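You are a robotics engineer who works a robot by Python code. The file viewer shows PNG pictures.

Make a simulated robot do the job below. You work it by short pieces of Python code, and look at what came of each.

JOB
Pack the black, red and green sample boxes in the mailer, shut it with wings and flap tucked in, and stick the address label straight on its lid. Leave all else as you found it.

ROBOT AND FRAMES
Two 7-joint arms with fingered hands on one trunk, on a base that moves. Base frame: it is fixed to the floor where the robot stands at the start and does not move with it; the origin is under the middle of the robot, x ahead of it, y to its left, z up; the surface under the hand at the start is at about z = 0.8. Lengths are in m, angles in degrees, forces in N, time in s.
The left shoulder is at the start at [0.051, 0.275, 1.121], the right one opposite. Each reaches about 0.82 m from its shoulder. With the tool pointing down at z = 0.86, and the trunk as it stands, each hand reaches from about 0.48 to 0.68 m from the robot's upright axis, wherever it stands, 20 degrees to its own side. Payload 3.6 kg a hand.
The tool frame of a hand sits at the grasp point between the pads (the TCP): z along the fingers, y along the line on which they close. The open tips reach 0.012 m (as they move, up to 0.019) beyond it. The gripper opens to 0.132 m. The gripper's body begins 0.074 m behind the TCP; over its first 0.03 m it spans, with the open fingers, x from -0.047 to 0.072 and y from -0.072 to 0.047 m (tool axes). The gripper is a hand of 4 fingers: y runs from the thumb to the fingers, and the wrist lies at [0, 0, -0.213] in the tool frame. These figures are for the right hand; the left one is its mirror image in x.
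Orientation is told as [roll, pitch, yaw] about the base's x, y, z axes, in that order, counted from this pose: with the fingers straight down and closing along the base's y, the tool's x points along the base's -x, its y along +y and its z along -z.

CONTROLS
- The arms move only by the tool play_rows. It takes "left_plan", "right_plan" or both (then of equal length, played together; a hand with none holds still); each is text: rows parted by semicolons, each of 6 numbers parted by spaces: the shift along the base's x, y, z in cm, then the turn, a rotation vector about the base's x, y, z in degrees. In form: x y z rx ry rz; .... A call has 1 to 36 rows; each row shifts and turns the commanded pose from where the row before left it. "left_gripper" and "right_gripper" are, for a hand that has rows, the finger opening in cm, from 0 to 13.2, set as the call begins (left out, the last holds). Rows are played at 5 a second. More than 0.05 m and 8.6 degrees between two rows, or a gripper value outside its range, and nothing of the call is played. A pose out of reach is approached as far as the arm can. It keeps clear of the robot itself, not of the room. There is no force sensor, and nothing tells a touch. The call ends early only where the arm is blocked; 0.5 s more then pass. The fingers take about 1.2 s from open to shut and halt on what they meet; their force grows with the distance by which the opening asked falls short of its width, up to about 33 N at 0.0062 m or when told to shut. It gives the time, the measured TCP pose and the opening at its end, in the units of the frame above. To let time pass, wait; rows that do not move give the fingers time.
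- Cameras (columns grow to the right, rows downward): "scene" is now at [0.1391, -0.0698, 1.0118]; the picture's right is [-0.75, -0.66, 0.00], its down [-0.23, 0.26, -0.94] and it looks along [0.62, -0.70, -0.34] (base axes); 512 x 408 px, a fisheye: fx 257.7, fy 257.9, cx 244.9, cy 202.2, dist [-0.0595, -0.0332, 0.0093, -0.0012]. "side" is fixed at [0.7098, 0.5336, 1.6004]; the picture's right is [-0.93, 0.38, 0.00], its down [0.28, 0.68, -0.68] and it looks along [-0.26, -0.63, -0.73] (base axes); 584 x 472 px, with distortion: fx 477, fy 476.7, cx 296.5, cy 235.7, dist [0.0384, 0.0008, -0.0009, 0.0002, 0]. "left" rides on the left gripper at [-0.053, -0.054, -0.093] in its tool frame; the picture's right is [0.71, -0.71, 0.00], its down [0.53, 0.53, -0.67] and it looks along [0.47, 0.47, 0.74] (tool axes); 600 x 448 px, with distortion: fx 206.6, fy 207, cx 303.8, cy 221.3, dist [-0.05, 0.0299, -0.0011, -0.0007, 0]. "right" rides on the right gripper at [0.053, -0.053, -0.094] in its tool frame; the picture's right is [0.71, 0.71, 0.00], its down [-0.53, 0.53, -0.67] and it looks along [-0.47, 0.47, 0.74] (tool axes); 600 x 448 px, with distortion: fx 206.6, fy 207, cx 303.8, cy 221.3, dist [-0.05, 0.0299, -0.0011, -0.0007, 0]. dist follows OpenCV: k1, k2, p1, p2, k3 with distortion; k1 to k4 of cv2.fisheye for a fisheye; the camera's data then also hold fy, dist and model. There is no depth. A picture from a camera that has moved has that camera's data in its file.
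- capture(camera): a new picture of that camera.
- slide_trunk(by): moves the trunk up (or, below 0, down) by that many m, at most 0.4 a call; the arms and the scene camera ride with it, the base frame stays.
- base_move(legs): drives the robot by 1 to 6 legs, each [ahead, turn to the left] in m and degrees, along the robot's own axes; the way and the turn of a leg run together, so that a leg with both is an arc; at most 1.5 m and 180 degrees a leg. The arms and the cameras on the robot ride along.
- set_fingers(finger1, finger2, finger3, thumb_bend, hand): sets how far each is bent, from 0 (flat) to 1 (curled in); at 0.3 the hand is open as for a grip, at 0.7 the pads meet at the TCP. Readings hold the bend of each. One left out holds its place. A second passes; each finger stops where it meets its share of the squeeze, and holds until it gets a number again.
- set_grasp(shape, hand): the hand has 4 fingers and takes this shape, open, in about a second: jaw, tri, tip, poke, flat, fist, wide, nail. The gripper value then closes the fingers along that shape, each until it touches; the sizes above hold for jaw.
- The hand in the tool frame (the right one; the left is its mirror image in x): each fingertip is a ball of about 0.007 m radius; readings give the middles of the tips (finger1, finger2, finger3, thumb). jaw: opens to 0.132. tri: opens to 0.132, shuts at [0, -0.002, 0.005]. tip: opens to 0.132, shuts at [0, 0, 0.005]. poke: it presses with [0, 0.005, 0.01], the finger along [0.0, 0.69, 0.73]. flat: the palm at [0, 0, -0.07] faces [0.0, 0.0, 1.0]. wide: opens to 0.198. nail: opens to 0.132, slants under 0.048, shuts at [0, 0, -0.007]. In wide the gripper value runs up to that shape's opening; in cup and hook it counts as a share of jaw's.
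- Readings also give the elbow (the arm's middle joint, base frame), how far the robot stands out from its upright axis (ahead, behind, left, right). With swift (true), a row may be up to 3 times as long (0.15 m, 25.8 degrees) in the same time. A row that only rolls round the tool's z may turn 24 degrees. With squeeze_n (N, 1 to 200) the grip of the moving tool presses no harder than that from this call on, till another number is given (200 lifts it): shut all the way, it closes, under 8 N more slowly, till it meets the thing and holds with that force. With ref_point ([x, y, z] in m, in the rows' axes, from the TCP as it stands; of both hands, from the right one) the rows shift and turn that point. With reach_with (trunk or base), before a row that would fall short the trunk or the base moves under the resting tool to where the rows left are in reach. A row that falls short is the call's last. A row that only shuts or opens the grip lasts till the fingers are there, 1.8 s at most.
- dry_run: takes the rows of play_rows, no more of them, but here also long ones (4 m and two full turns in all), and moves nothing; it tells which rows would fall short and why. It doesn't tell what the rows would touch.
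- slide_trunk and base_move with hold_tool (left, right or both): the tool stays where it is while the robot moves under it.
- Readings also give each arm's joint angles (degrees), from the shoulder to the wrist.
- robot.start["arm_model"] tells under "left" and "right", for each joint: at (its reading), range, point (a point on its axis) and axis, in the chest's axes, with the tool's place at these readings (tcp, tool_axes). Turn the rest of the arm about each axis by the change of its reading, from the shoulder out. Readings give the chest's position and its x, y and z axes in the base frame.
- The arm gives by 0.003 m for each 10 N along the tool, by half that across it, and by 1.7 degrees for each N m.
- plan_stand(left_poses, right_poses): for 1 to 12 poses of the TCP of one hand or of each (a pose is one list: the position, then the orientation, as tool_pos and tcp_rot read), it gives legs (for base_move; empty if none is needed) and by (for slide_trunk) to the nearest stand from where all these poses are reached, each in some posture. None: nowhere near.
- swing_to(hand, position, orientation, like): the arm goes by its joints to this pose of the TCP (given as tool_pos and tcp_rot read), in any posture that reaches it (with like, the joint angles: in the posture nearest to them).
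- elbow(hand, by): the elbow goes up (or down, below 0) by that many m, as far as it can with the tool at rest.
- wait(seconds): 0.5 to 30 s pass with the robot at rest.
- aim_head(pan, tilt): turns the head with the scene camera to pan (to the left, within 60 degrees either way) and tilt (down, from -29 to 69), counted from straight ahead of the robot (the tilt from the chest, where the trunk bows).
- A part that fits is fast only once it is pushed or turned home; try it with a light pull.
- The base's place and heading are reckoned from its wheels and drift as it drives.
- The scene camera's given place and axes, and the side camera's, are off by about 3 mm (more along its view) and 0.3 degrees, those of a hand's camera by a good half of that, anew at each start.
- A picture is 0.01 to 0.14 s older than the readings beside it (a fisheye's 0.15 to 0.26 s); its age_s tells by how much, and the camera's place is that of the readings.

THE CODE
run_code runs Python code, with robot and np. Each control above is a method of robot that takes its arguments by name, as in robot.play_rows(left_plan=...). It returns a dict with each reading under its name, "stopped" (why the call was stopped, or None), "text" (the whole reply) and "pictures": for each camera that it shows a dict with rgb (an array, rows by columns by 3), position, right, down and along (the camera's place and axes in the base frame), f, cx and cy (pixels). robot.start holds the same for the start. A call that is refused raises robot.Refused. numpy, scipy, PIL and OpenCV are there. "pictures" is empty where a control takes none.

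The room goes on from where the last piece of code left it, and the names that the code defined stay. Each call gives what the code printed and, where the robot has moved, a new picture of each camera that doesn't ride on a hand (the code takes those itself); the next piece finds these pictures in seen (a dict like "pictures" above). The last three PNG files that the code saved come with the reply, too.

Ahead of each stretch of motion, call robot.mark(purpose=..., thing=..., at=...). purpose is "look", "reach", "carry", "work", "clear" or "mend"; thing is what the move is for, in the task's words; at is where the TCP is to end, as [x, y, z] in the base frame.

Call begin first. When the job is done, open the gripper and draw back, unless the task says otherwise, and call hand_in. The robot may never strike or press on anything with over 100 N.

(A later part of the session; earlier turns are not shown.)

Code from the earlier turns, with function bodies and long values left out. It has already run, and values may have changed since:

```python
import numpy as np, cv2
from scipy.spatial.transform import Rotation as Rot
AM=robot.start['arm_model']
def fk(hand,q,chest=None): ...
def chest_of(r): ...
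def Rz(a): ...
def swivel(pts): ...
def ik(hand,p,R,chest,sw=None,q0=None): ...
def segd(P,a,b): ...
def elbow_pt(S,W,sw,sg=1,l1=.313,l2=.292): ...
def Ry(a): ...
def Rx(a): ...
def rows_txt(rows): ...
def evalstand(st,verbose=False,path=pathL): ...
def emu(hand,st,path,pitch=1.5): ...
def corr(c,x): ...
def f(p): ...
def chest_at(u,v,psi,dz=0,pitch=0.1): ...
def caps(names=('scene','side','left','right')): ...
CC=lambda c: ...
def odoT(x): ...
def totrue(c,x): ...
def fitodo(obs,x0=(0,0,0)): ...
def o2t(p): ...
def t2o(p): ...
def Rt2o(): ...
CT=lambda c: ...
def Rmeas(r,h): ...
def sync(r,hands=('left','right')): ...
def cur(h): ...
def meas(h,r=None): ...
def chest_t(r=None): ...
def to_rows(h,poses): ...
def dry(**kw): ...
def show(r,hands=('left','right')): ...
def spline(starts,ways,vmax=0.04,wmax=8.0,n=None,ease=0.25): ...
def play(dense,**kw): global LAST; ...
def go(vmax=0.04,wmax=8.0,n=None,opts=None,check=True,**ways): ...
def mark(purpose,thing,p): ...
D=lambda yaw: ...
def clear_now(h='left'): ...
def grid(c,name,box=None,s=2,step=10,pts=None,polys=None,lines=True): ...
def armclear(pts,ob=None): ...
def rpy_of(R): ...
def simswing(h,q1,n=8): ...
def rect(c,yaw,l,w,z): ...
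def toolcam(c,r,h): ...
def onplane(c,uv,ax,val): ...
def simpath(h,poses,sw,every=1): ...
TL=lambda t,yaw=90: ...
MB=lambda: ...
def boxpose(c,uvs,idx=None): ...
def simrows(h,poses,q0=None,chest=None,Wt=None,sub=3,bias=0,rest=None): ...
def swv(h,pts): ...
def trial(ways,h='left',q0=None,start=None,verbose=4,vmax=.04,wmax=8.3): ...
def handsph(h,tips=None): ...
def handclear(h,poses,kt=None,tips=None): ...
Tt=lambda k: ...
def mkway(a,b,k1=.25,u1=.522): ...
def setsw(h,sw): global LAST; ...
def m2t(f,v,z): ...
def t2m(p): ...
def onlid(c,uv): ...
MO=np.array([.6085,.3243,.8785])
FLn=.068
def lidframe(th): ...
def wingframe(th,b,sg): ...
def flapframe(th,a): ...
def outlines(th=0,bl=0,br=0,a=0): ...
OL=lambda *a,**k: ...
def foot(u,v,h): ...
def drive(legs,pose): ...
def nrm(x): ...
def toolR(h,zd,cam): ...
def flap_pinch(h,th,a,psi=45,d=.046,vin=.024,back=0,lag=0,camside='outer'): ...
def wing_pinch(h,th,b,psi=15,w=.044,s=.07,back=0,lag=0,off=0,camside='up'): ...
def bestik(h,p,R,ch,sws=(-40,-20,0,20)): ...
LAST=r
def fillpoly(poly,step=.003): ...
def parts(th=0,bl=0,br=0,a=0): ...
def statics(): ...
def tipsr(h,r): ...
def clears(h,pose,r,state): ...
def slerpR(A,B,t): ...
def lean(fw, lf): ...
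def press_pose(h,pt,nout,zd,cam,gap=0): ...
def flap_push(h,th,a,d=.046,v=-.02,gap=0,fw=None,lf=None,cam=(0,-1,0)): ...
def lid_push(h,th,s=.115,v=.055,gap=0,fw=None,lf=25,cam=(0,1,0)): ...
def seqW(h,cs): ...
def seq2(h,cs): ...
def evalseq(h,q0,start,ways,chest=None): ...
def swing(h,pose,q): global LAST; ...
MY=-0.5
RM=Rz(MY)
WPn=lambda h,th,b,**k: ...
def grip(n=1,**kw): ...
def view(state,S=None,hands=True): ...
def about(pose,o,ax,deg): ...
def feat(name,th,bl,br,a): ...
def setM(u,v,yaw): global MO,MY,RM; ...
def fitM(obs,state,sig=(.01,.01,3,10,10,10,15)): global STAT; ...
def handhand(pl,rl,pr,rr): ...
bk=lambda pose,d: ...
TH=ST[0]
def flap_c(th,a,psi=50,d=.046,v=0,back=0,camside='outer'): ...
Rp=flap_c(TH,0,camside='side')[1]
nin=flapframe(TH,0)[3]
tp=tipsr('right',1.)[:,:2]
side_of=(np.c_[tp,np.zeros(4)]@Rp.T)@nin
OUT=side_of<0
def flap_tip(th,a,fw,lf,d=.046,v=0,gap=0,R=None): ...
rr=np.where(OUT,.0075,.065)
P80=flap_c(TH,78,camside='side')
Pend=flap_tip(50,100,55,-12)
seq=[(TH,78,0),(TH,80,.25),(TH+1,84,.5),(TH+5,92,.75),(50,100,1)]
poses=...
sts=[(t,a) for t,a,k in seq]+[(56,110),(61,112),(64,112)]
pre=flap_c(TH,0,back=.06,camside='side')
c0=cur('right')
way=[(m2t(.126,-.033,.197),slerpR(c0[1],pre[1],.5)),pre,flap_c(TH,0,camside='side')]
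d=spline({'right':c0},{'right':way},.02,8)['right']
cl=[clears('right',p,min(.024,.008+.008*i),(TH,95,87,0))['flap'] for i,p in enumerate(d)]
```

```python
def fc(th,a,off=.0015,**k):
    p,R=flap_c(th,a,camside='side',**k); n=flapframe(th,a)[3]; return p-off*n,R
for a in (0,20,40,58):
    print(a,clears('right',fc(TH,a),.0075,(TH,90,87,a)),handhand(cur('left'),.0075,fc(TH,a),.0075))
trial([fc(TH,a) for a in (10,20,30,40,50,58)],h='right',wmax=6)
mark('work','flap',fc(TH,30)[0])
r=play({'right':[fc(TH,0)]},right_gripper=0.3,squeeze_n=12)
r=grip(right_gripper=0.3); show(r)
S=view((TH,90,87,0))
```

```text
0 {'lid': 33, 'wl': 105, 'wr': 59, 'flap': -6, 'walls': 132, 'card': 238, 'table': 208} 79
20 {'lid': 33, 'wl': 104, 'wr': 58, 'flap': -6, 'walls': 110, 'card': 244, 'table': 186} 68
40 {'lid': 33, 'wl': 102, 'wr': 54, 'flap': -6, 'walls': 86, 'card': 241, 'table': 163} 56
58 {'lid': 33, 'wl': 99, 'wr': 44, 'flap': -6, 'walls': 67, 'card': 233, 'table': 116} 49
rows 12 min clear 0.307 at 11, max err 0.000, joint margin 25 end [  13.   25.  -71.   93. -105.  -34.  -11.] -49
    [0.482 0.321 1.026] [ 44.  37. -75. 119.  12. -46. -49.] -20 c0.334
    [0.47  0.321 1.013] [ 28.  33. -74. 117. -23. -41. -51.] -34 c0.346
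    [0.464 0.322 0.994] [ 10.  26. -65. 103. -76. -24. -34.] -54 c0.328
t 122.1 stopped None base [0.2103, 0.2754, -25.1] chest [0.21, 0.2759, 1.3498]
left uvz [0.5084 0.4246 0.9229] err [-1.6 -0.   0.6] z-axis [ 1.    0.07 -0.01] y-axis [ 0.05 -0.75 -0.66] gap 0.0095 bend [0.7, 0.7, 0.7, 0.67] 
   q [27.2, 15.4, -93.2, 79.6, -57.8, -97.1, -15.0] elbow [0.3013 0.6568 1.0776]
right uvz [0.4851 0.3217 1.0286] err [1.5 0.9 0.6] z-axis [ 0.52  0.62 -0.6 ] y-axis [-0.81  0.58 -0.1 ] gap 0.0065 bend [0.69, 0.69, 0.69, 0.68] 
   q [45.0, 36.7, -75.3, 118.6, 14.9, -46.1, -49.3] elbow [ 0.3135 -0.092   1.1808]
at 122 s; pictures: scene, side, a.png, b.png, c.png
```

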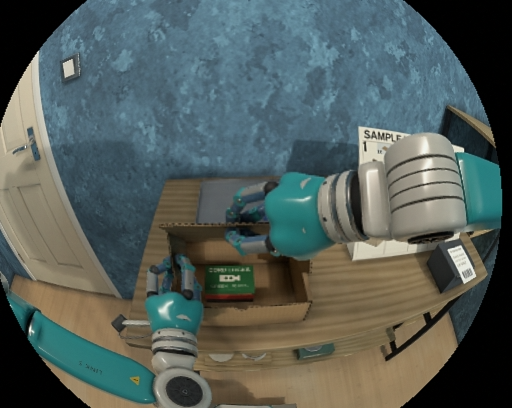

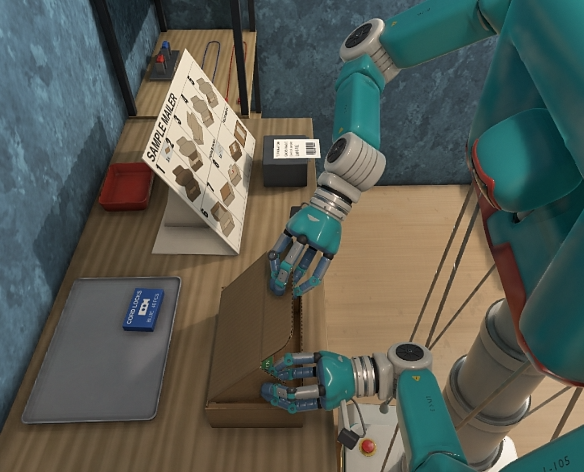

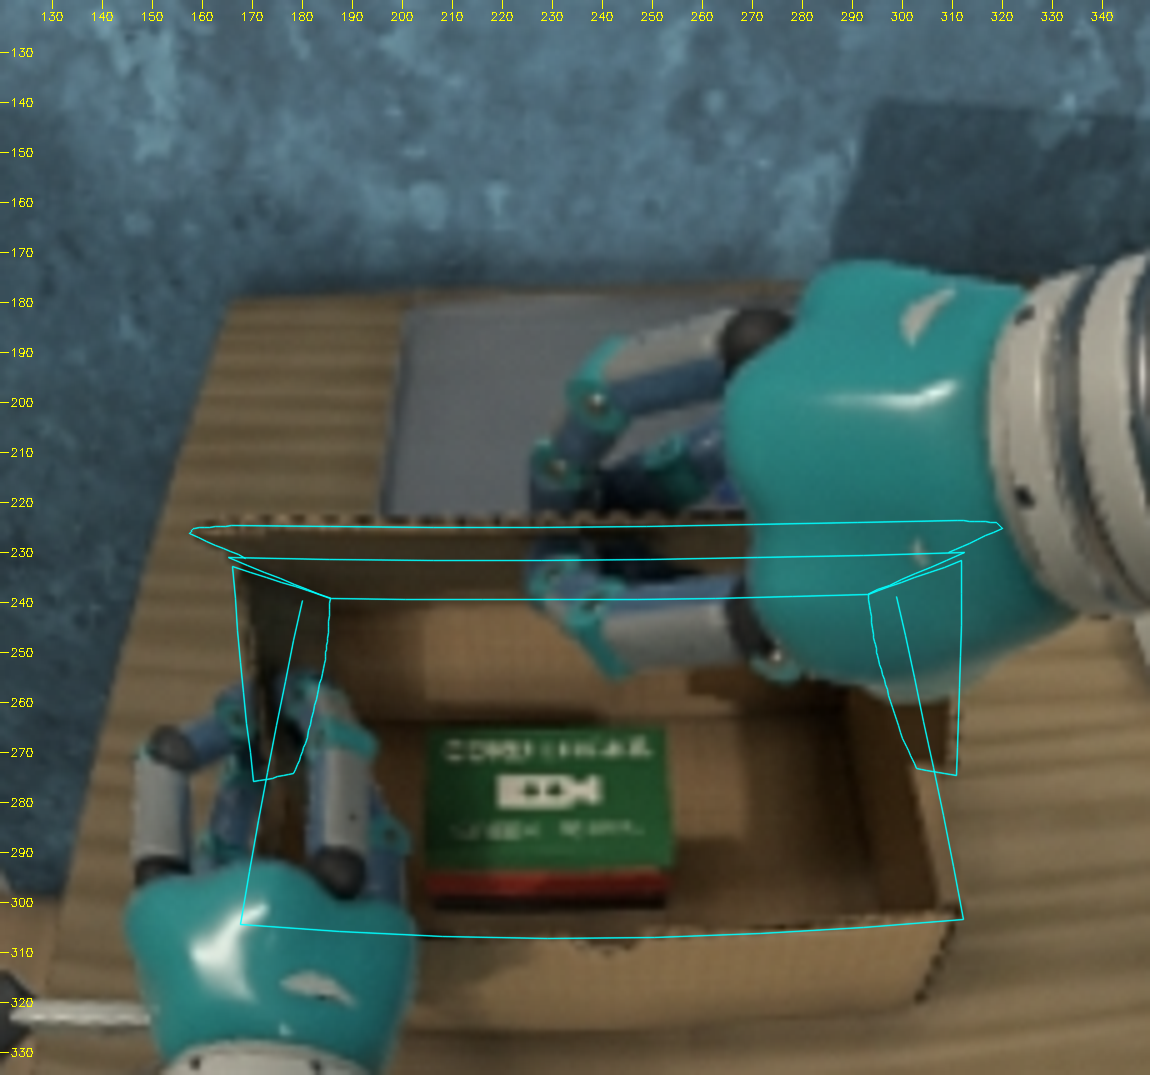

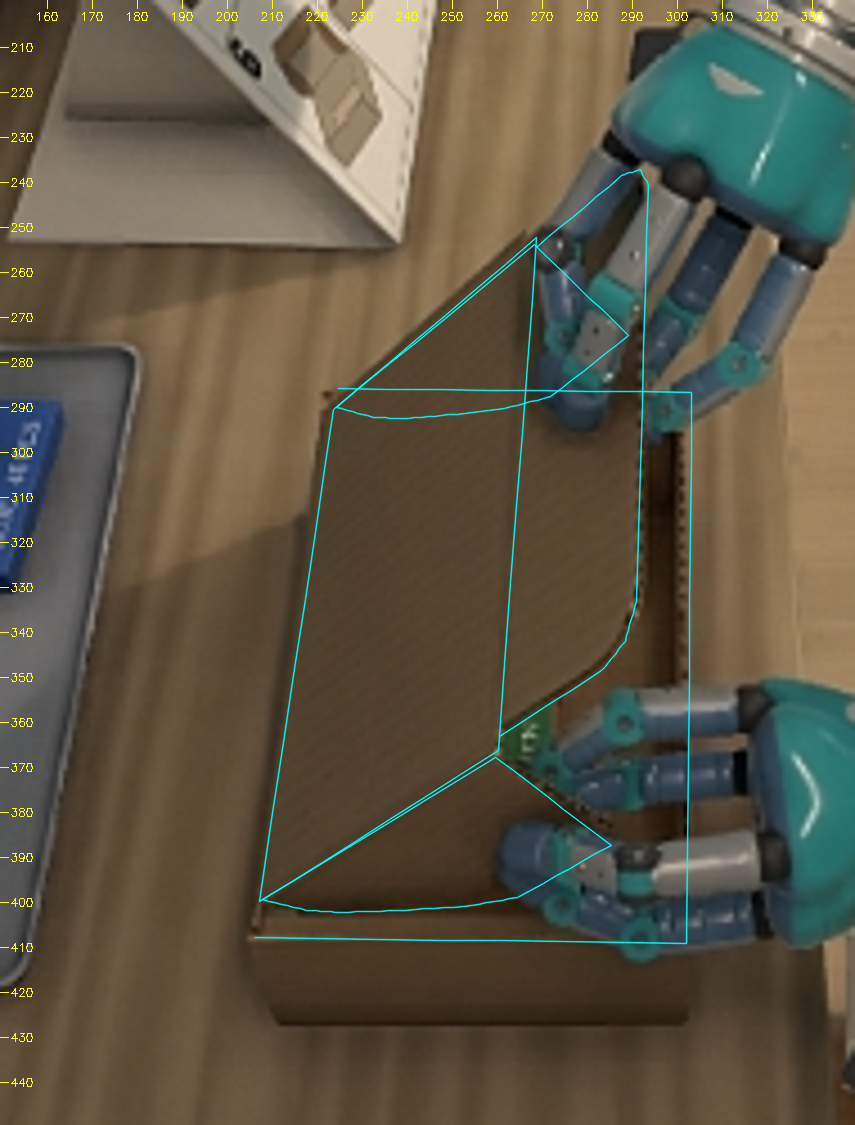

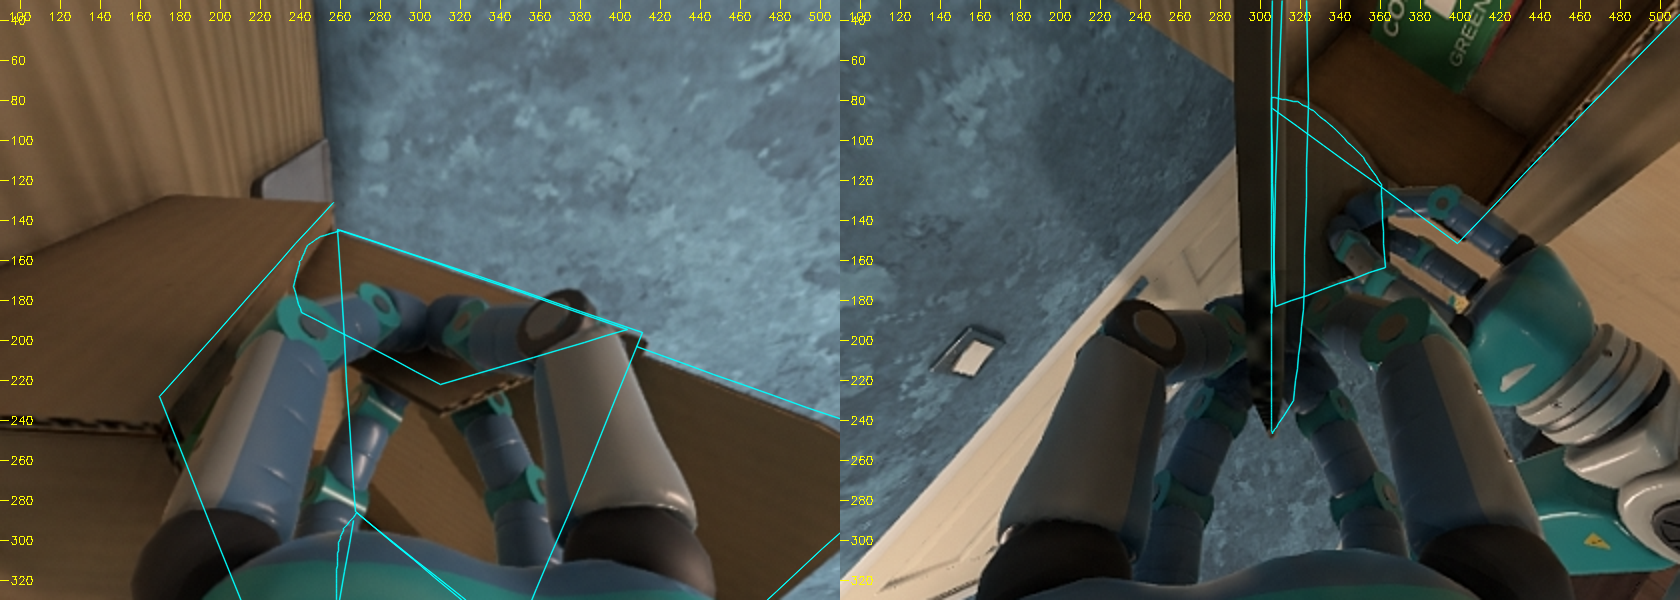

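```python
p,R=meas('right'); o,v,d,n=flapframe(TH,0); print('tip off',((p+R[:,2]*.005-o)@np.c_[v,d,n]).round(4), 'plane normal in tool',(R.T@n).round(3))
print(np.array(LAST['right_fingertips']))
grid(CT(S['side']),'b.png',(200,225,320,305),9,step=5,lines=False)
grid(CT(S['side']),'c.png',(195,330,315,435),9,step=5,lines=False)
grid(CT(S['scene']),'a.png',(140,200,330,330),6,step=10,lines=False)
```

```text
tip off [ 0.001   0.0456 -0.003 ] plane normal in tool [ 0.705  0.709 -0.002]
[[ 0.0084 -0.0008  0.0039]
 [ 0.0002  0.0087  0.0052]
 [-0.0086 -0.0002  0.0049]
 [-0.0003 -0.0074  0.0053]]
at 122 s; pictures: b.png, c.png, a.png
```

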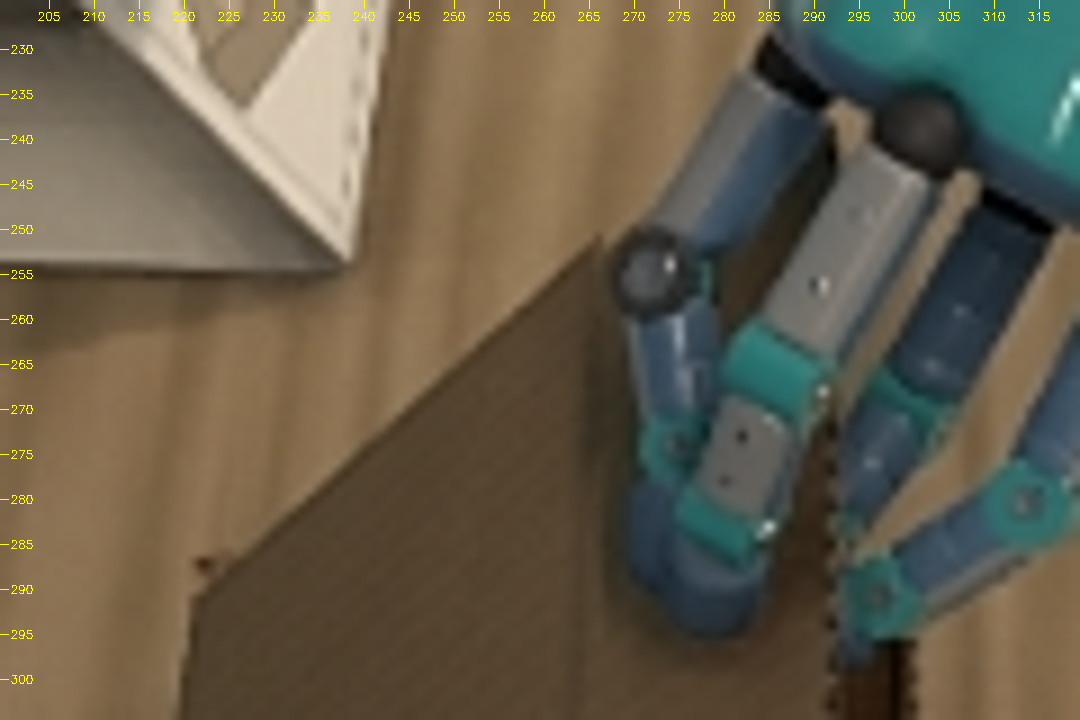

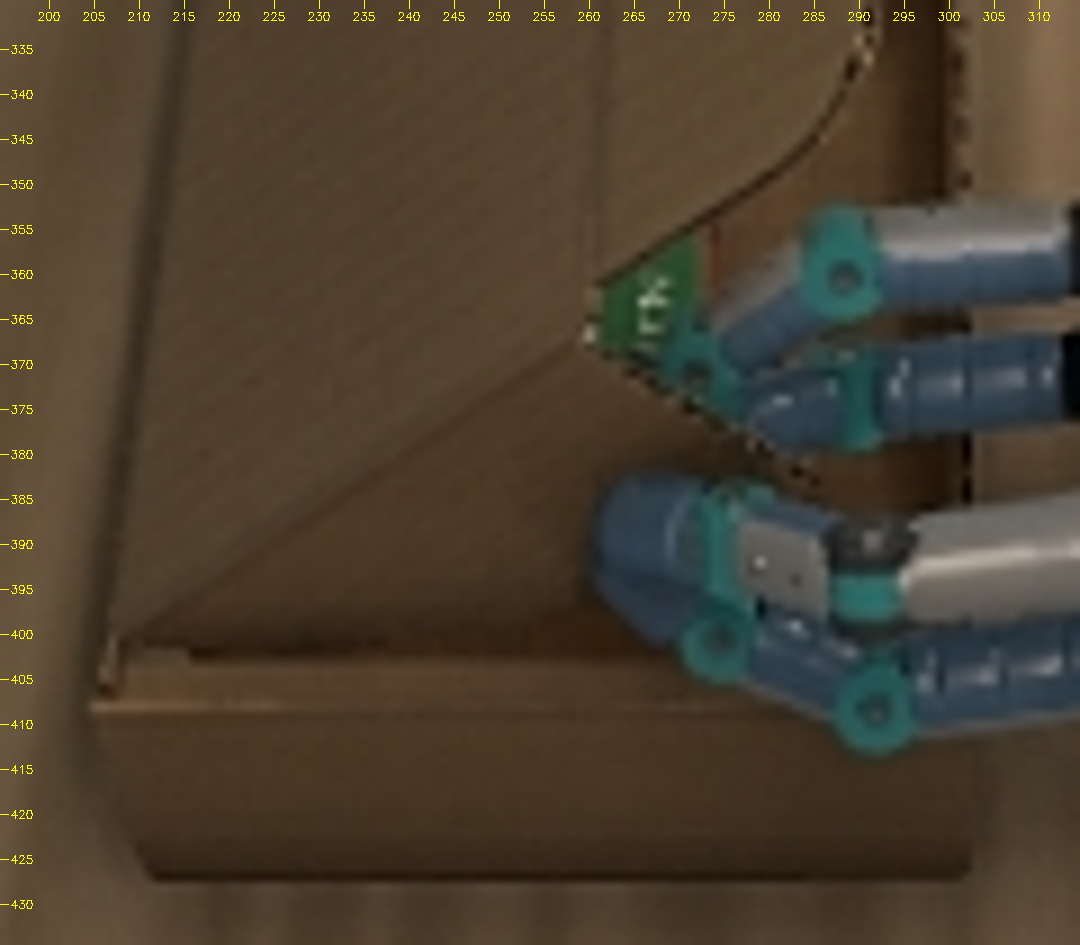

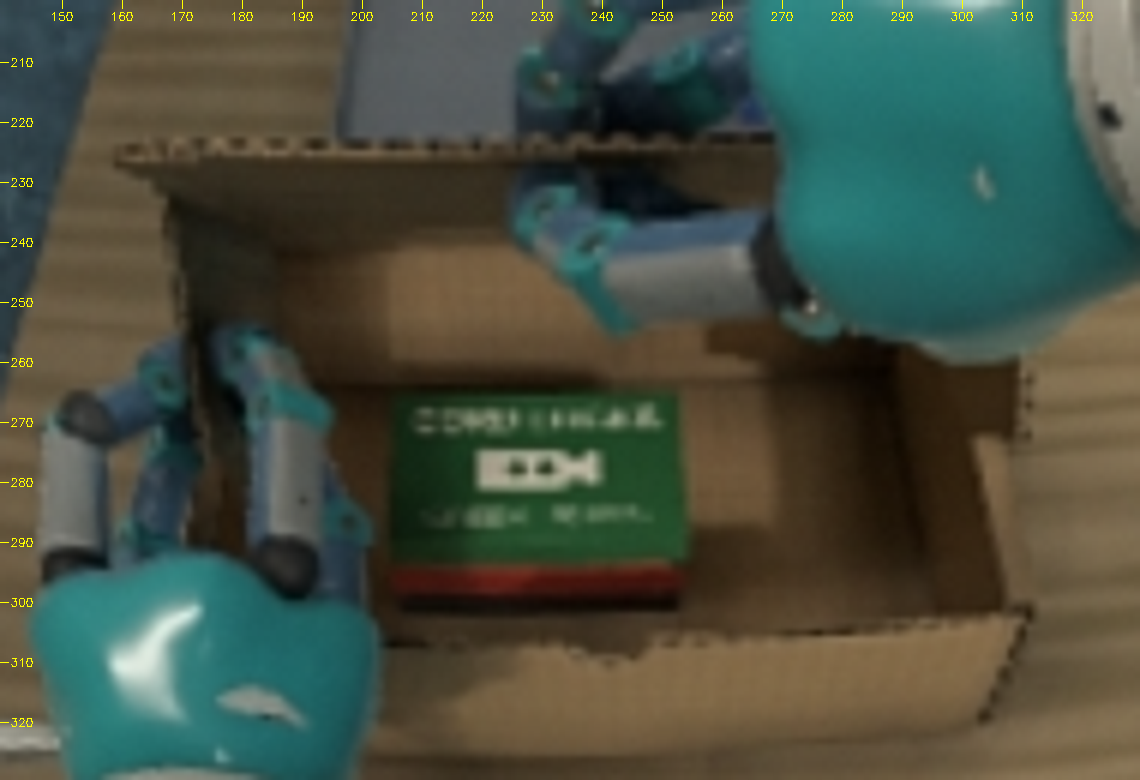

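```python
old=(MO[0],MO[1],MY)
sd,sc=S['side'],S['scene']
obs=[(sd,'cornerR',(266.3,250.6)),(sd,'cornerL',(260.2,366.5)),(sd,'crease',(264.3,290)),(sd,'crease',(261.7,340)),(sd,'flapedge',(292.3,285)),(sd,'flapedge',(291.5,325)),
(sd,'BLt',(204.7,408.2)),(sd,'BRt',(221.3,286.7)),(sd,'BLb',(211,427.2)),(sd,'FLb',(302.3,426.6)),
(sc,'FRt',(311.3,302.3)),(sc,'FRb',(304,320)),(sc,'flapedge',(180,224.5)),(sc,'flapedge',(260,223.7))]
st=fitM(obs,(TH,90,87,0)); print(old)
p,R=meas('right'); o,v,d,n=flapframe(st[0],st[3]); print('tip off',((p+R[:,2]*.005-o)@np.c_[v,d,n]).round(4), 'plane normal in tool',(R.T@n).round(3))
```

```text
pose [ 0.6051  0.3188 -1.7733] th,bl,br,a [39.  90.  87.   0.8] res [ 0.3  1.2 -0.2 -0.7  0.1 -0.2 -0.9 -0.4  0.3  0.1  0.3 -0.6  0.6  0.6 -0.3  0.9  1.6 -1.1 -0.1  0.6  0.5  0.2]
(np.float64(0.6030932593526223), np.float64(0.31829359209334857), np.float64(-2.7433138887243773))
tip off [ 0.0023  0.0468 -0.002 ] plane normal in tool [0.718 0.696 0.001]
at 122 s; pictures: none, as the robot has not moved
```

```python
TH=st[0]; A0=st[3]
s_,n_,v_=lidframe(TH); OC=flapframe(TH,0)[0]-.001*n_; AX=np.cross(s_,n_)
P0=meas('right'); P0=(cur('right')[0]*.5+P0[0]*.5,cur('right')[1])
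fold=lambda a:about(P0,OC,AX,a-A0)
for a in (58,70,78): print(a,clears('right',fold(a),.0075,(TH,90,87,a)),handhand(cur('left'),.0075,fold(a),.0075))
mark('work','flap',fold(58)[0])
r=go(right=[fold(a) for a in (10,20,30,40,50,58)],wmax=5.5); show(r)
S=view((TH,90,87,58))
```

```text
58 {'lid': 34, 'wl': 97, 'wr': 44, 'flap': -5, 'walls': 65, 'card': 230, 'table': 116} 49
70 {'lid': 34, 'wl': 94, 'wr': 33, 'flap': -5, 'walls': 50, 'card': 220, 'table': 72} 49
78 {'lid': 33, 'wl': 93, 'wr': 25, 'flap': -4, 'walls': 35, 'card': 213, 'table': 44} 48
t 125.2 stopped None base [0.2102, 0.2754, -25.1] chest [0.2094, 0.2763, 1.3527]
left uvz [0.5088 0.4234 0.9214] err [-1.2 -1.2 -0.9] z-axis [ 1.    0.07 -0.01] y-axis [ 0.05 -0.75 -0.66] gap 0.0096 bend [0.7, 0.7, 0.7, 0.67] 
   q [27.2, 15.2, -93.2, 79.0, -57.8, -96.9, -14.6] elbow [0.2982 0.6542 1.0792]
right uvz [0.4654 0.3237 0.9856] err [-0.8  1.9  2.5] z-axis [0.78 0.61 0.1 ] y-axis [-0.35  0.57 -0.74] gap 0.0069 bend [0.7, 0.7, 0.7, 0.68] 
   q [12.7, 24.4, -69.5, 93.4, -107.1, -32.3, -8.7] elbow [ 0.1681 -0.0456  1.068 ]
at 125 s; pictures: scene, side, a.png, b.png, c.png
```

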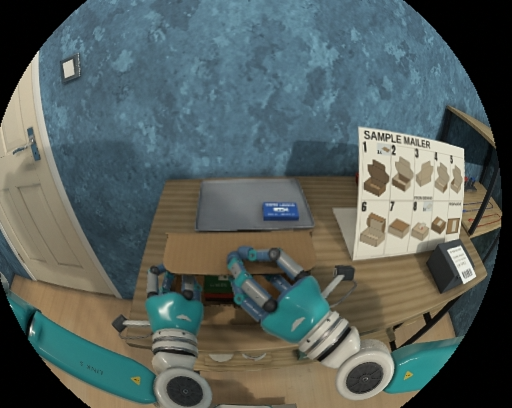

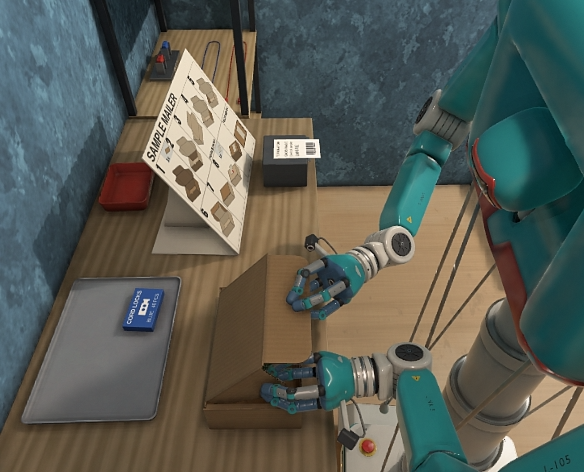

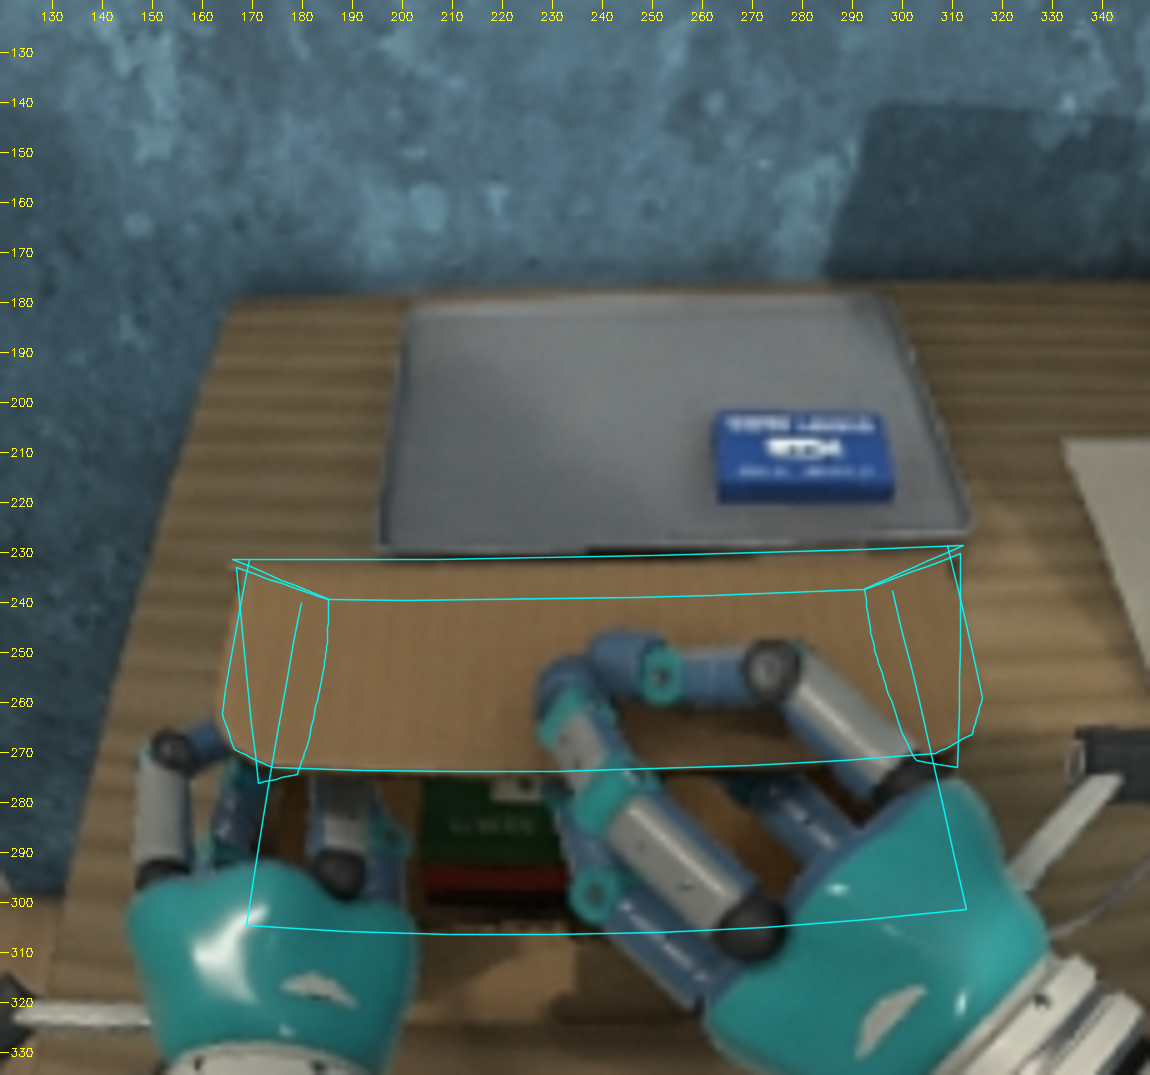

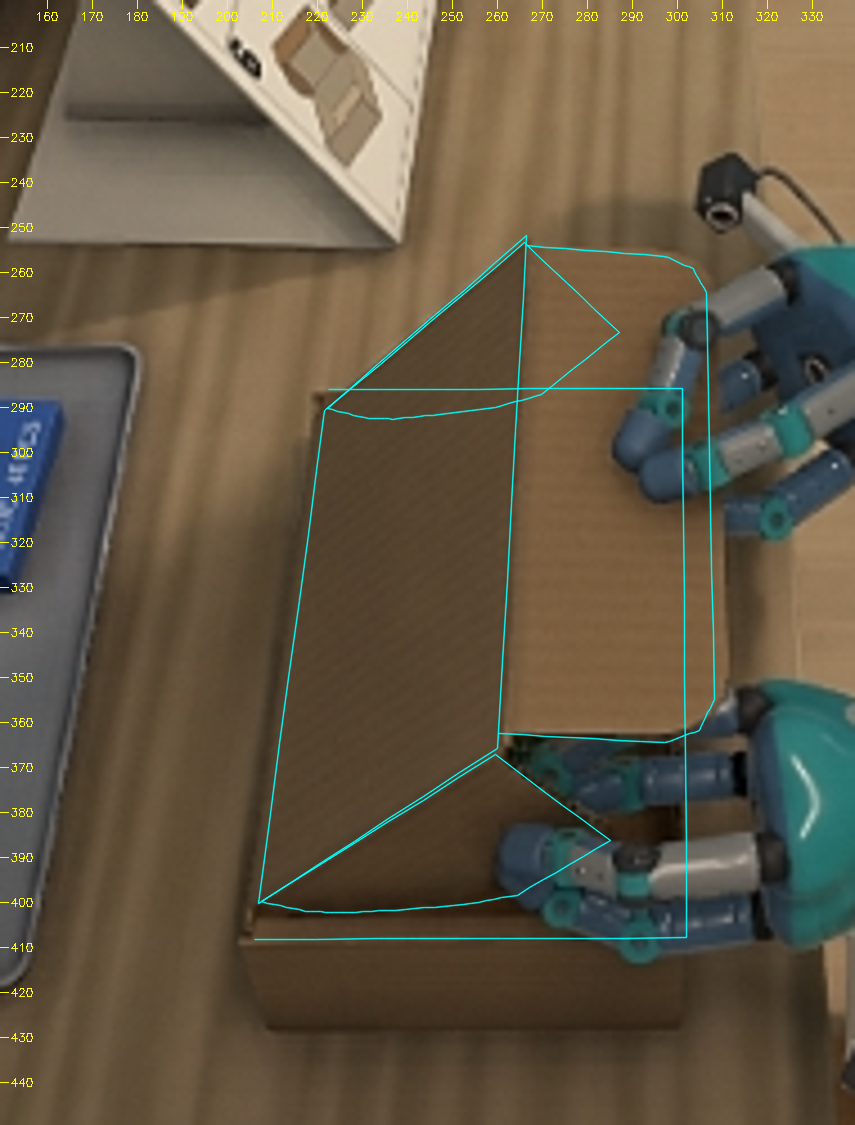

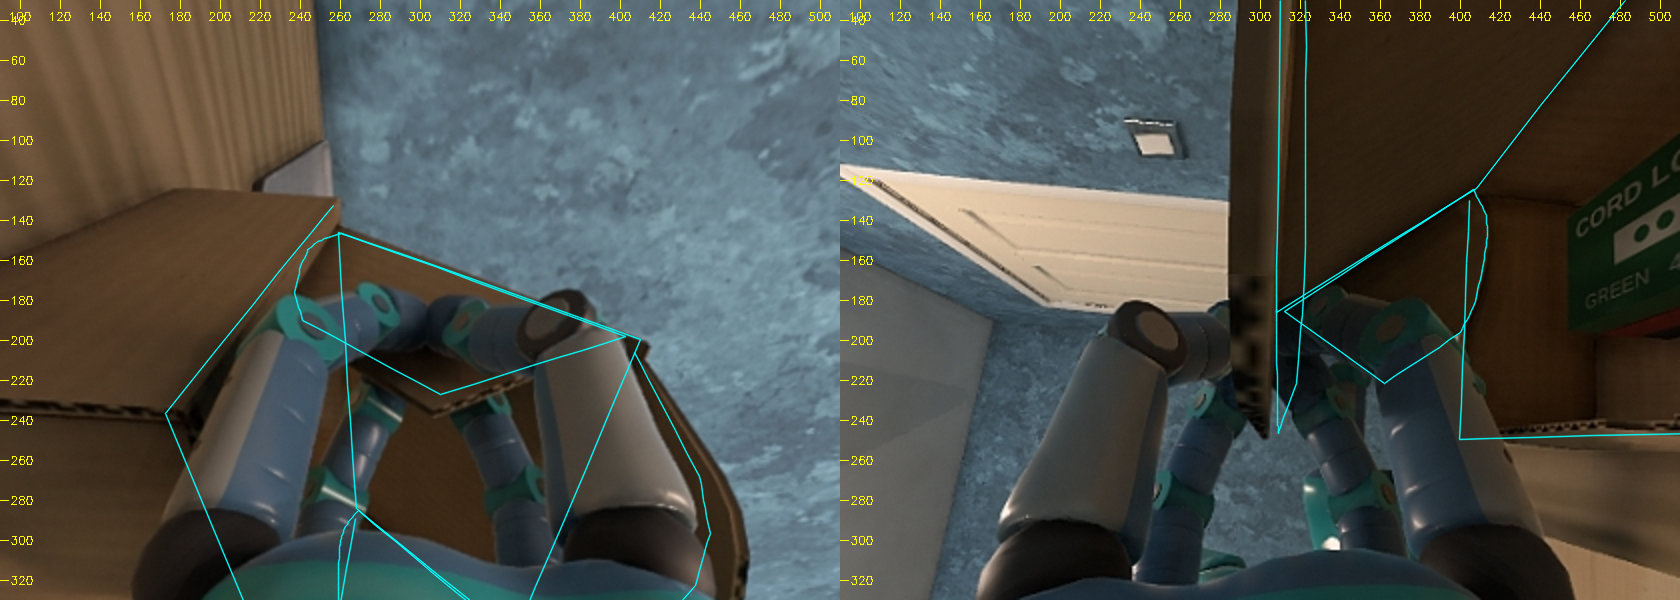

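```python
sd,sc=S['side'],S['scene']
grid(CT(S['side']),'b.png',(200,235,330,330),8,step=5,lines=False)
grid(CT(S['side']),'c.png',(195,330,325,435),8,step=5,lines=False)
grid(CT(S['scene']),'a.png',(140,200,330,330),6,step=10,lines=False)
ST=(39.5,90,87,56)
L0=cur('left')
for d_ in (0,.015,.03,.045,.06):
    print(d_,clears('left',bk(L0,d_),.0175,ST),handhand(bk(L0,d_),.0175,cur('right'),.0075))
LP=lid_push('left',39.5,s=.07,v=.02,lf=32,cam=(0,1,0)); print(LP[0],LP[1][:,2],clears('left',LP,.0075,ST),handhand(LP,.0075,cur('right'),.0075))
print(np.degrees(Rot.from_matrix(LP[1]@L0[1].T).as_rotvec()))
```

```text
0 {'lid': 25, 'wl': 0, 'wr': 164, 'flap': 14, 'walls': 7, 'card': 344, 'table': 77} 47
0.015 {'lid': 37, 'wl': -1, 'wr': 164, 'flap': 13, 'walls': 6, 'card': 348, 'table': 77} 45
0.03 {'lid': 48, 'wl': 1, 'wr': 166, 'flap': 13, 'walls': 13, 'card': 353, 'table': 77} 45
0.045 {'lid': 60, 'wl': 11, 'wr': 169, 'flap': 20, 'walls': 18, 'card': 358, 'table': 78} 46
0.06 {'lid': 71, 'wl': 24, 'wr': 172, 'flap': 27, 'walls': 25, 'card': 363, 'table': 78} 47
[0.5745 0.3398 0.9435] [-0.2889 -0.5011 -0.8158] {'lid': -1, 'wl': 34, 'wr': 109, 'flap': 29, 'walls': 77, 'card': 269, 'table': 127} 74
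[-30.224  104.3365 -26.084 ]
at 125 s; pictures: b.png, c.png, a.png
```

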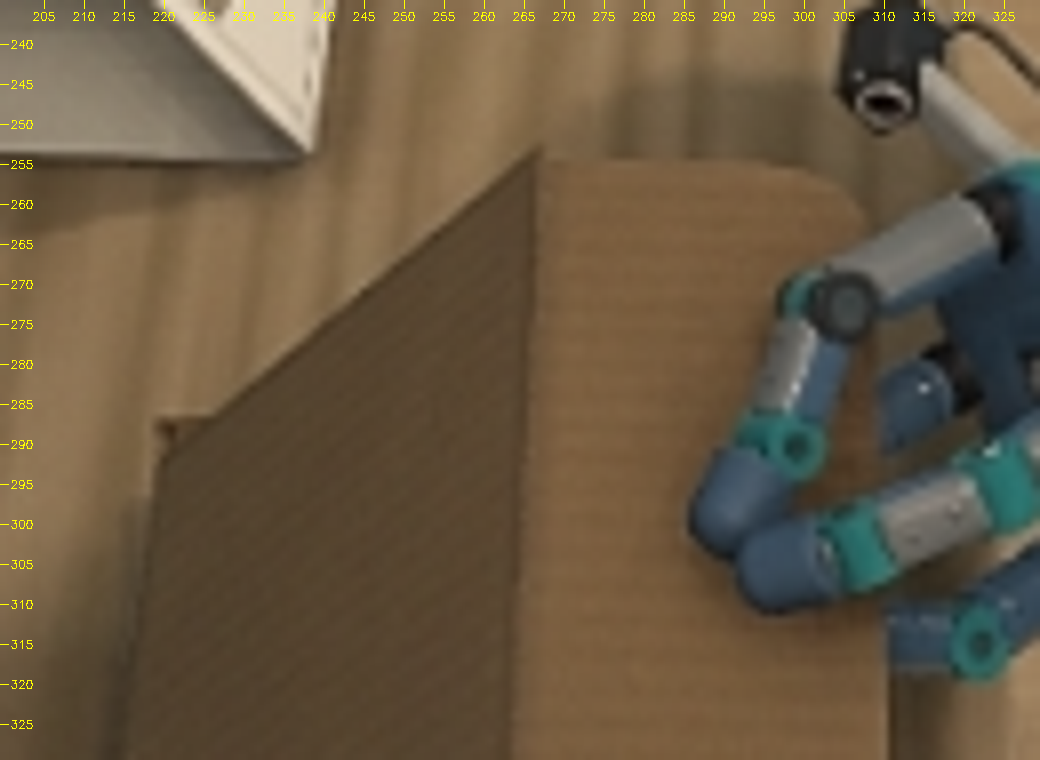

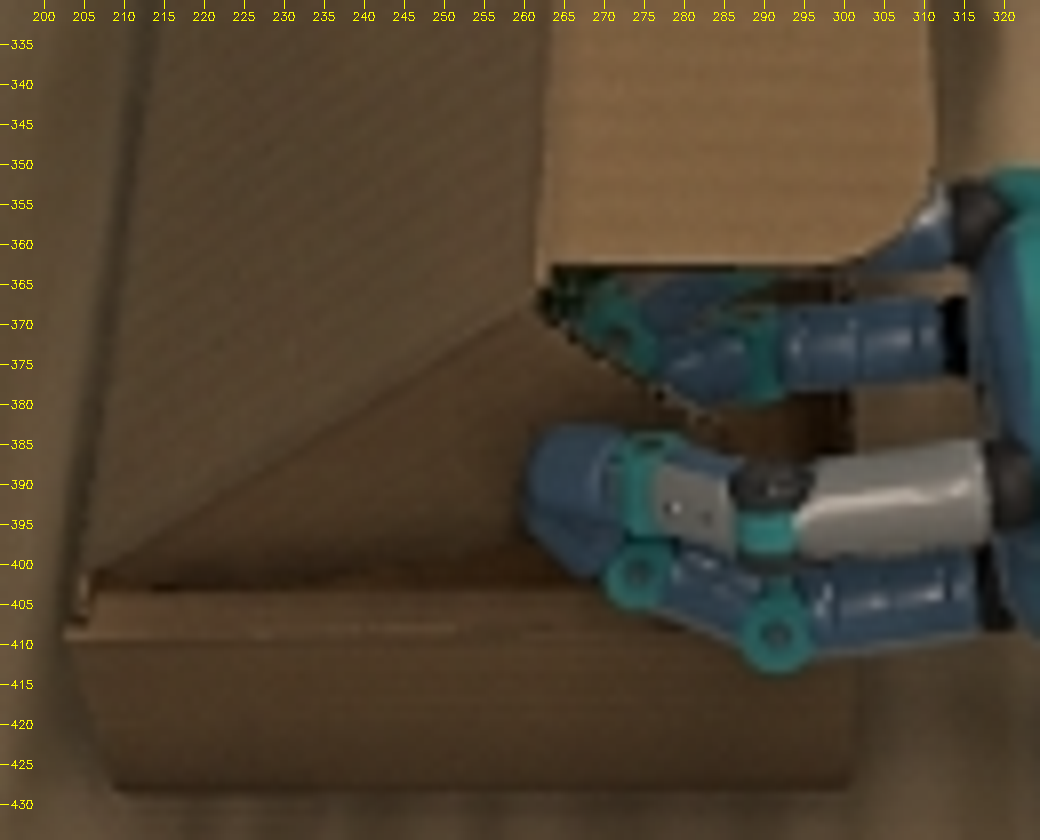

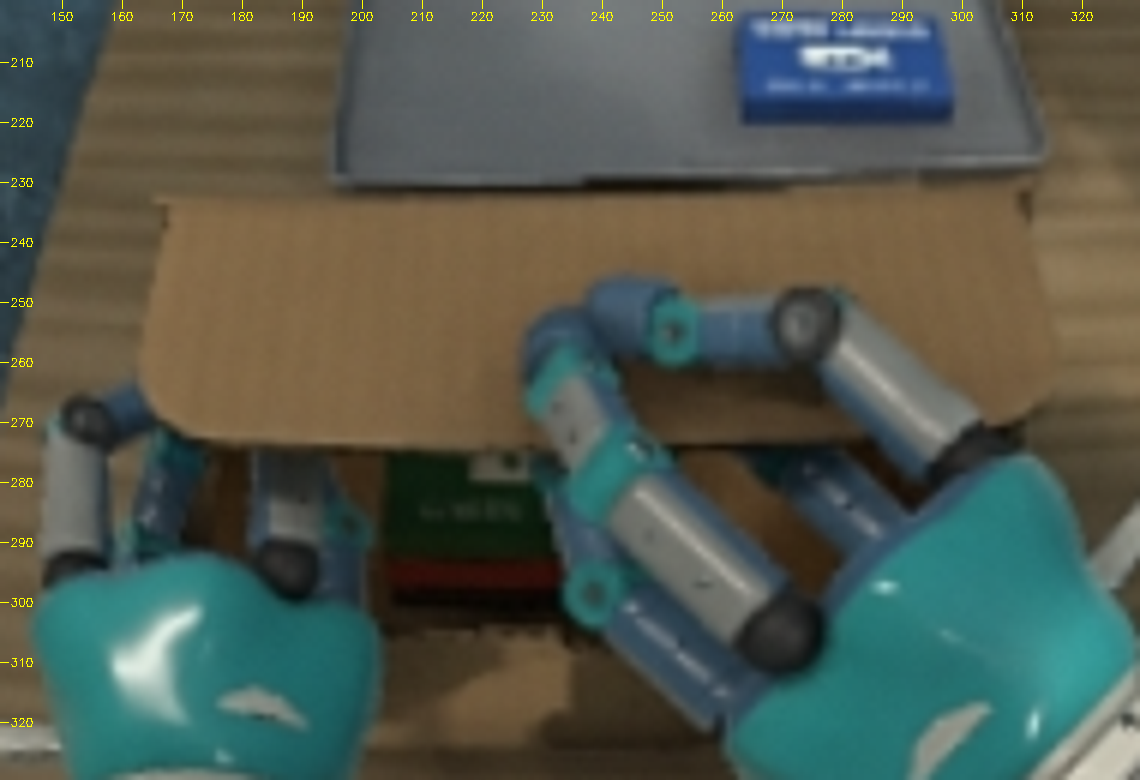

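```python
obs=[(sd,'cornerR',(266.8,252.5)),(sd,'cornerL',(261.7,366.7)),(sd,'crease',(265,295)),(sd,'crease',(262.8,340)),(sd,'flapedge',(309.3,280)),(sd,'flapedge',(311,345)),
(sd,'BLt',(202.6,409.2)),(sd,'BRt',(219.3,286.8)),(sd,'BLb',(208.8,428.2)),(sd,'FLb',(300.6,427.7)),
(sc,'cornerL',(165.5,233)),(sc,'cornerR',(311.8,230.7)),(sc,'flapedge',(180,274)),(sc,'flapedge',(275,273.3))]
st=fitM(obs,(39.5,90,87,56)); TH=st[0]; ST=st
p,R=meas('right'); o,v,d,n=flapframe(st[0],st[3]); print('tip off',((p+R[:,2]*.005-o)@np.c_[v,d,n]).round(4), 'plane normal in tool',(R.T@n).round(3))
L1=bk(L0,.045)
LP=lid_push('left',TH,s=.07,v=.02,lf=32,cam=(0,1,0),gap=.004)
ways=[L1,(m2t(.135,.160,.075),slerpR(L0[1],LP[1],.2)),(m2t(.10,.160,.125),slerpR(L0[1],LP[1],.5)),(m2t(.04,.11,.135),slerpR(L0[1],LP[1],.85)),(lid_push('left',TH,s=.07,v=.035,lf=32,cam=(0,1,0),gap=.025)[0],LP[1]),LP]
d=spline({'left':L0},{'left':ways},.035,8)['left']
for i,x in enumerate(d): print(i,x[0].round(3),clears('left',x,.0175 if i<8 else .0075,ST),handhand(x,.0175,cur('right'),.0075))
trial(ways,h='left',vmax=.035,wmax=8)
```

```text
pose [ 0.6082  0.3195 -1.5684] th,bl,br,a [41.4 90.  87.  51.8] res [ 0.4  1.  -0.3  0.6  0.1 -0.  -1.5 -1.6  0.6 -0.4  0.4 -0.4  1.1  0.1 -0.3 -0.1  0.5  1.  -0.1  0.1  0.2 -0.4]
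tip off [ 0.0035  0.0454 -0.0039] plane normal in tool [ 0.69   0.722 -0.055]
0 [0.498 0.423 0.922] {'lid': 33, 'wl': -2, 'wr': 163, 'flap': 13, 'walls': 5, 'card': 346, 'table': 77} 45
1 [0.469 0.421 0.923] {'lid': 55, 'wl': 9, 'wr': 167, 'flap': 17, 'walls': 17, 'card': 356, 'table': 77} 45
2 [0.466 0.43  0.926] {'lid': 54, 'wl': 11, 'wr': 176, 'flap': 12, 'walls': 24, 'card': 369, 'table': 84} 56
3 [0.471 0.461 0.938] {'lid': 47, 'wl': 14, 'wr': 205, 'flap': 8, 'walls': 39, 'card': 400, 'table': 101} 87
4 [0.477 0.483 0.952] {'lid': 49, 'wl': 35, 'wr': 227, 'flap': 28, 'walls': 58, 'card': 424, 'table': 120} 106
5 [0.483 0.483 0.964] {'lid': 43, 'wl': 36, 'wr': 230, 'flap': 32, 'walls': 73, 'card': 429, 'table': 137} 105
6 [0.49  0.483 0.978] {'lid': 39, 'wl': 37, 'wr': 232, 'flap': 24, 'walls': 88, 'card': 430, 'table': 154} 106
7 [0.499 0.483 0.992] {'lid': 37, 'wl': 37, 'wr': 233, 'flap': 26, 'walls': 102, 'card': 430, 'table': 168} 106
8 [0.508 0.482 1.001] {'lid': 41, 'wl': 42, 'wr': 238, 'flap': 41, 'walls': 116, 'card': 436, 'table': 184} 110
9 [0.518 0.481 1.005] {'lid': 40, 'wl': 41, 'wr': 239, 'flap': 44, 'walls': 121, 'card': 432, 'table': 189} 114
10 [0.53  0.475 1.008] {'lid': 37, 'wl': 38, 'wr': 236, 'flap': 41, 'walls': 122, 'card': 423, 'table': 192} 116
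11 [0.543 0.465 1.011] {'lid': 34, 'wl': 36, 'wr': 230, 'flap': 38, 'walls': 122, 'card': 411, 'table': 194} 116
12 [0.555 0.452 1.013] {'lid': 36, 'wl': 38, 'wr': 222, 'flap': 38, 'walls': 121, 'card': 395, 'table': 197} 116
13 [0.567 0.437 1.013] {'lid': 39, 'wl': 41, 'wr': 211, 'flap': 43, 'walls': 122, 'card': 378, 'table': 198} 115
14 [0.577 0.419 1.009] {'lid': 43, 'wl': 45, 'wr': 195, 'flap': 46, 'walls': 117, 'card': 356, 'table': 193} 111
15 [0.588 0.39  0.989] {'lid': 38, 'wl': 44, 'wr': 166, 'flap': 44, 'walls': 103, 'card': 322, 'table': 172} 100
16 [0.594 0.361 0.964] {'lid': 27, 'wl': 40, 'wr': 135, 'flap': 44, 'walls': 91, 'card': 289, 'table': 147} 95
17 [0.586 0.345 0.95 ] {'lid': 11, 'wl': 37, 'wr': 116, 'flap': 37, 'walls': 82, 'card': 273, 'table': 133} 83
18 [0.578 0.34  0.945] {'lid': 3, 'wl': 36, 'wr': 110, 'flap': 31, 'walls': 79, 'card': 269, 'table': 128} 75
rows 19 min clear 0.360 at 18, max err 0.000, joint margin 14 end [ 59.  21. -69.  54. 104. -64. -95.] -12
    [0.498 0.423 0.922] [ 26.  15. -94.  79. -58. -98. -15.] -37 c0.428
    [0.477 0.483 0.952] [ 27.  36. -91. 114. -43. -92. -21.] -30 c0.525
    [0.508 0.482 1.001] [ 40.  52. -77. 130.   7. -74. -29.] -11 c0.546
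    [0.555 0.452 1.013] [ 56.  53. -73. 108.  66. -53. -56.] -1 c0.496
    [0.594 0.361 0.964] [ 60.  25. -69.  56. 104. -66. -94.] -11 c0.379
at 125 s; pictures: none, as the robot has not moved
```

```python
L1=bk(L0,.052)
def lp(th,gap=0,s=.07,v=.02): return lid_push('left',th,s=s,v=v,lf=32,cam=(0,1,0),gap=gap)
LP=lp(TH,.006)
waysL=[L1,(m2t(.148,.160,.062),slerpR(L0[1],LP[1],.15)),(m2t(.105,.165,.12),slerpR(L0[1],LP[1],.5)),(m2t(.04,.11,.13),slerpR(L0[1],LP[1],.85)),(lp(TH,.025,v=.035)[0],LP[1]),LP]
d=spline({'left':L0},{'left':waysL},.035,8)['left']
for i,x in enumerate(d): print(i,x[0].round(3),clears('left',x,.0175 if i<8 else .0075,ST))
qL,_=trial(waysL,h='left',vmax=.035,wmax=8,verbose=0)
trial([lp(t) for t in (45,55,65,75,90)],h='left',q0=qL,start=LP,verbose=2)
print(AM['left']['range'],AM['right']['range'])
```

```text
0 [0.498 0.423 0.922] {'lid': 33, 'wl': -2, 'wr': 163, 'flap': 12, 'walls': 6, 'card': 347, 'table': 77}
1 [0.466 0.421 0.923] {'lid': 57, 'wl': 11, 'wr': 168, 'flap': 19, 'walls': 19, 'card': 357, 'table': 77}
2 [0.459 0.429 0.925] {'lid': 61, 'wl': 18, 'wr': 177, 'flap': 19, 'walls': 24, 'card': 370, 'table': 82}
3 [0.462 0.469 0.934] {'lid': 60, 'wl': 26, 'wr': 215, 'flap': 21, 'walls': 37, 'card': 410, 'table': 96}
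4 [0.466 0.484 0.944] {'lid': 59, 'wl': 38, 'wr': 230, 'flap': 31, 'walls': 53, 'card': 427, 'table': 111}
5 [0.473 0.485 0.957] {'lid': 52, 'wl': 41, 'wr': 233, 'flap': 35, 'walls': 67, 'card': 433, 'table': 129}
6 [0.481 0.486 0.971] {'lid': 46, 'wl': 42, 'wr': 236, 'flap': 32, 'walls': 82, 'card': 435, 'table': 148}
7 [0.491 0.487 0.985] {'lid': 43, 'wl': 42, 'wr': 238, 'flap': 30, 'walls': 96, 'card': 436, 'table': 161}
8 [0.501 0.487 0.995] {'lid': 46, 'wl': 47, 'wr': 243, 'flap': 40, 'walls': 112, 'card': 441, 'table': 178}
9 [0.512 0.487 1.   ] {'lid': 44, 'wl': 46, 'wr': 244, 'flap': 46, 'walls': 117, 'card': 439, 'table': 183}
10 [0.525 0.481 1.003] {'lid': 39, 'wl': 41, 'wr': 241, 'flap': 44, 'walls': 118, 'card': 430, 'table': 186}
11 [0.538 0.471 1.005] {'lid': 34, 'wl': 35, 'wr': 233, 'flap': 38, 'walls': 118, 'card': 416, 'table': 189}
12 [0.552 0.456 1.007] {'lid': 33, 'wl': 34, 'wr': 224, 'flap': 36, 'walls': 117, 'card': 399, 'table': 191}
13 [0.565 0.44  1.008] {'lid': 36, 'wl': 38, 'wr': 212, 'flap': 40, 'walls': 117, 'card': 380, 'table': 193}
14 [0.576 0.422 1.006] {'lid': 40, 'wl': 42, 'wr': 197, 'flap': 43, 'walls': 114, 'card': 358, 'table': 190}
15 [0.587 0.393 0.988] {'lid': 37, 'wl': 42, 'wr': 169, 'flap': 43, 'walls': 101, 'card': 325, 'table': 172}
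16 [0.594 0.362 0.965] {'lid': 27, 'wl': 40, 'wr': 137, 'flap': 44, 'walls': 91, 'card': 291, 'table': 148}
17 [0.587 0.345 0.951] {'lid': 13, 'wl': 38, 'wr': 117, 'flap': 38, 'walls': 83, 'card': 273, 'table': 134}
18 [0.58  0.34  0.946] {'lid': 5, 'wl': 37, 'wr': 110, 'flap': 32, 'walls': 80, 'card': 269, 'table': 130}
rows 19 min clear 0.359 at 18, max err 0.000, joint margin 14 end [ 60.  21. -71.  54. 106. -64. -95.] -10
rows 4 min clear 0.364 at 0, max err 0.000, joint margin 46 end [ 53.  29. -80.  77.  82. -40. -79.] -6
    [0.569 0.341 0.938] [ 58.  23. -72.  60. 103. -60. -92.] -10 c0.364
    [0.542 0.341 0.905] [ 54.  29. -79.  76.  87. -43. -81.] -7 c0.383
[[-66.0, 170.0], [-23.0, 147.0], [-147.0, 147.0], [2.0, 144.0], [-164, 164], [-115.0, 115.0], [-172, 172]] [[-66.0, 170.0], [-23.0, 147.0], [-147.0, 147.0], [2.0, 144.0], [-164.0, 164.0], [-115.0, 115.0], [-172.0, 172.0]]
at 125 s; pictures: none, as the robot has not moved
```

```python
mark('clear','left wing',L1[0])
r=grip(left_gripper=2.2)
S=view(ST,hands=True); show(r)
```

```text
t 127.4 stopped None base [0.2103, 0.2754, -25.1] chest [0.2093, 0.2764, 1.3527]
left uvz [0.5098 0.4249 0.922 ] err [-0.2  0.3 -0.3] z-axis [ 1.    0.07 -0.01] y-axis [ 0.05 -0.75 -0.66] gap 0.0226 bend [0.63, 0.64, 0.64, 0.63] 
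   q [27.2, 15.3, -93.1, 79.0, -57.8, -96.8, -14.5] elbow [0.2982 0.6542 1.0792]
right uvz [0.4651 0.3221 0.9841] err [-1.1  0.3  1. ] z-axis [0.78 0.62 0.09] y-axis [-0.36  0.56 -0.74] gap 0.0074 bend [0.7, 0.7, 0.7, 0.68] 
   q [12.8, 24.4, -69.5, 93.2, -106.7, -32.0, -8.7] elbow [ 0.1681 -0.0456  1.068 ]
at 127 s; pictures: scene, side, a.png, b.png, c.png
```

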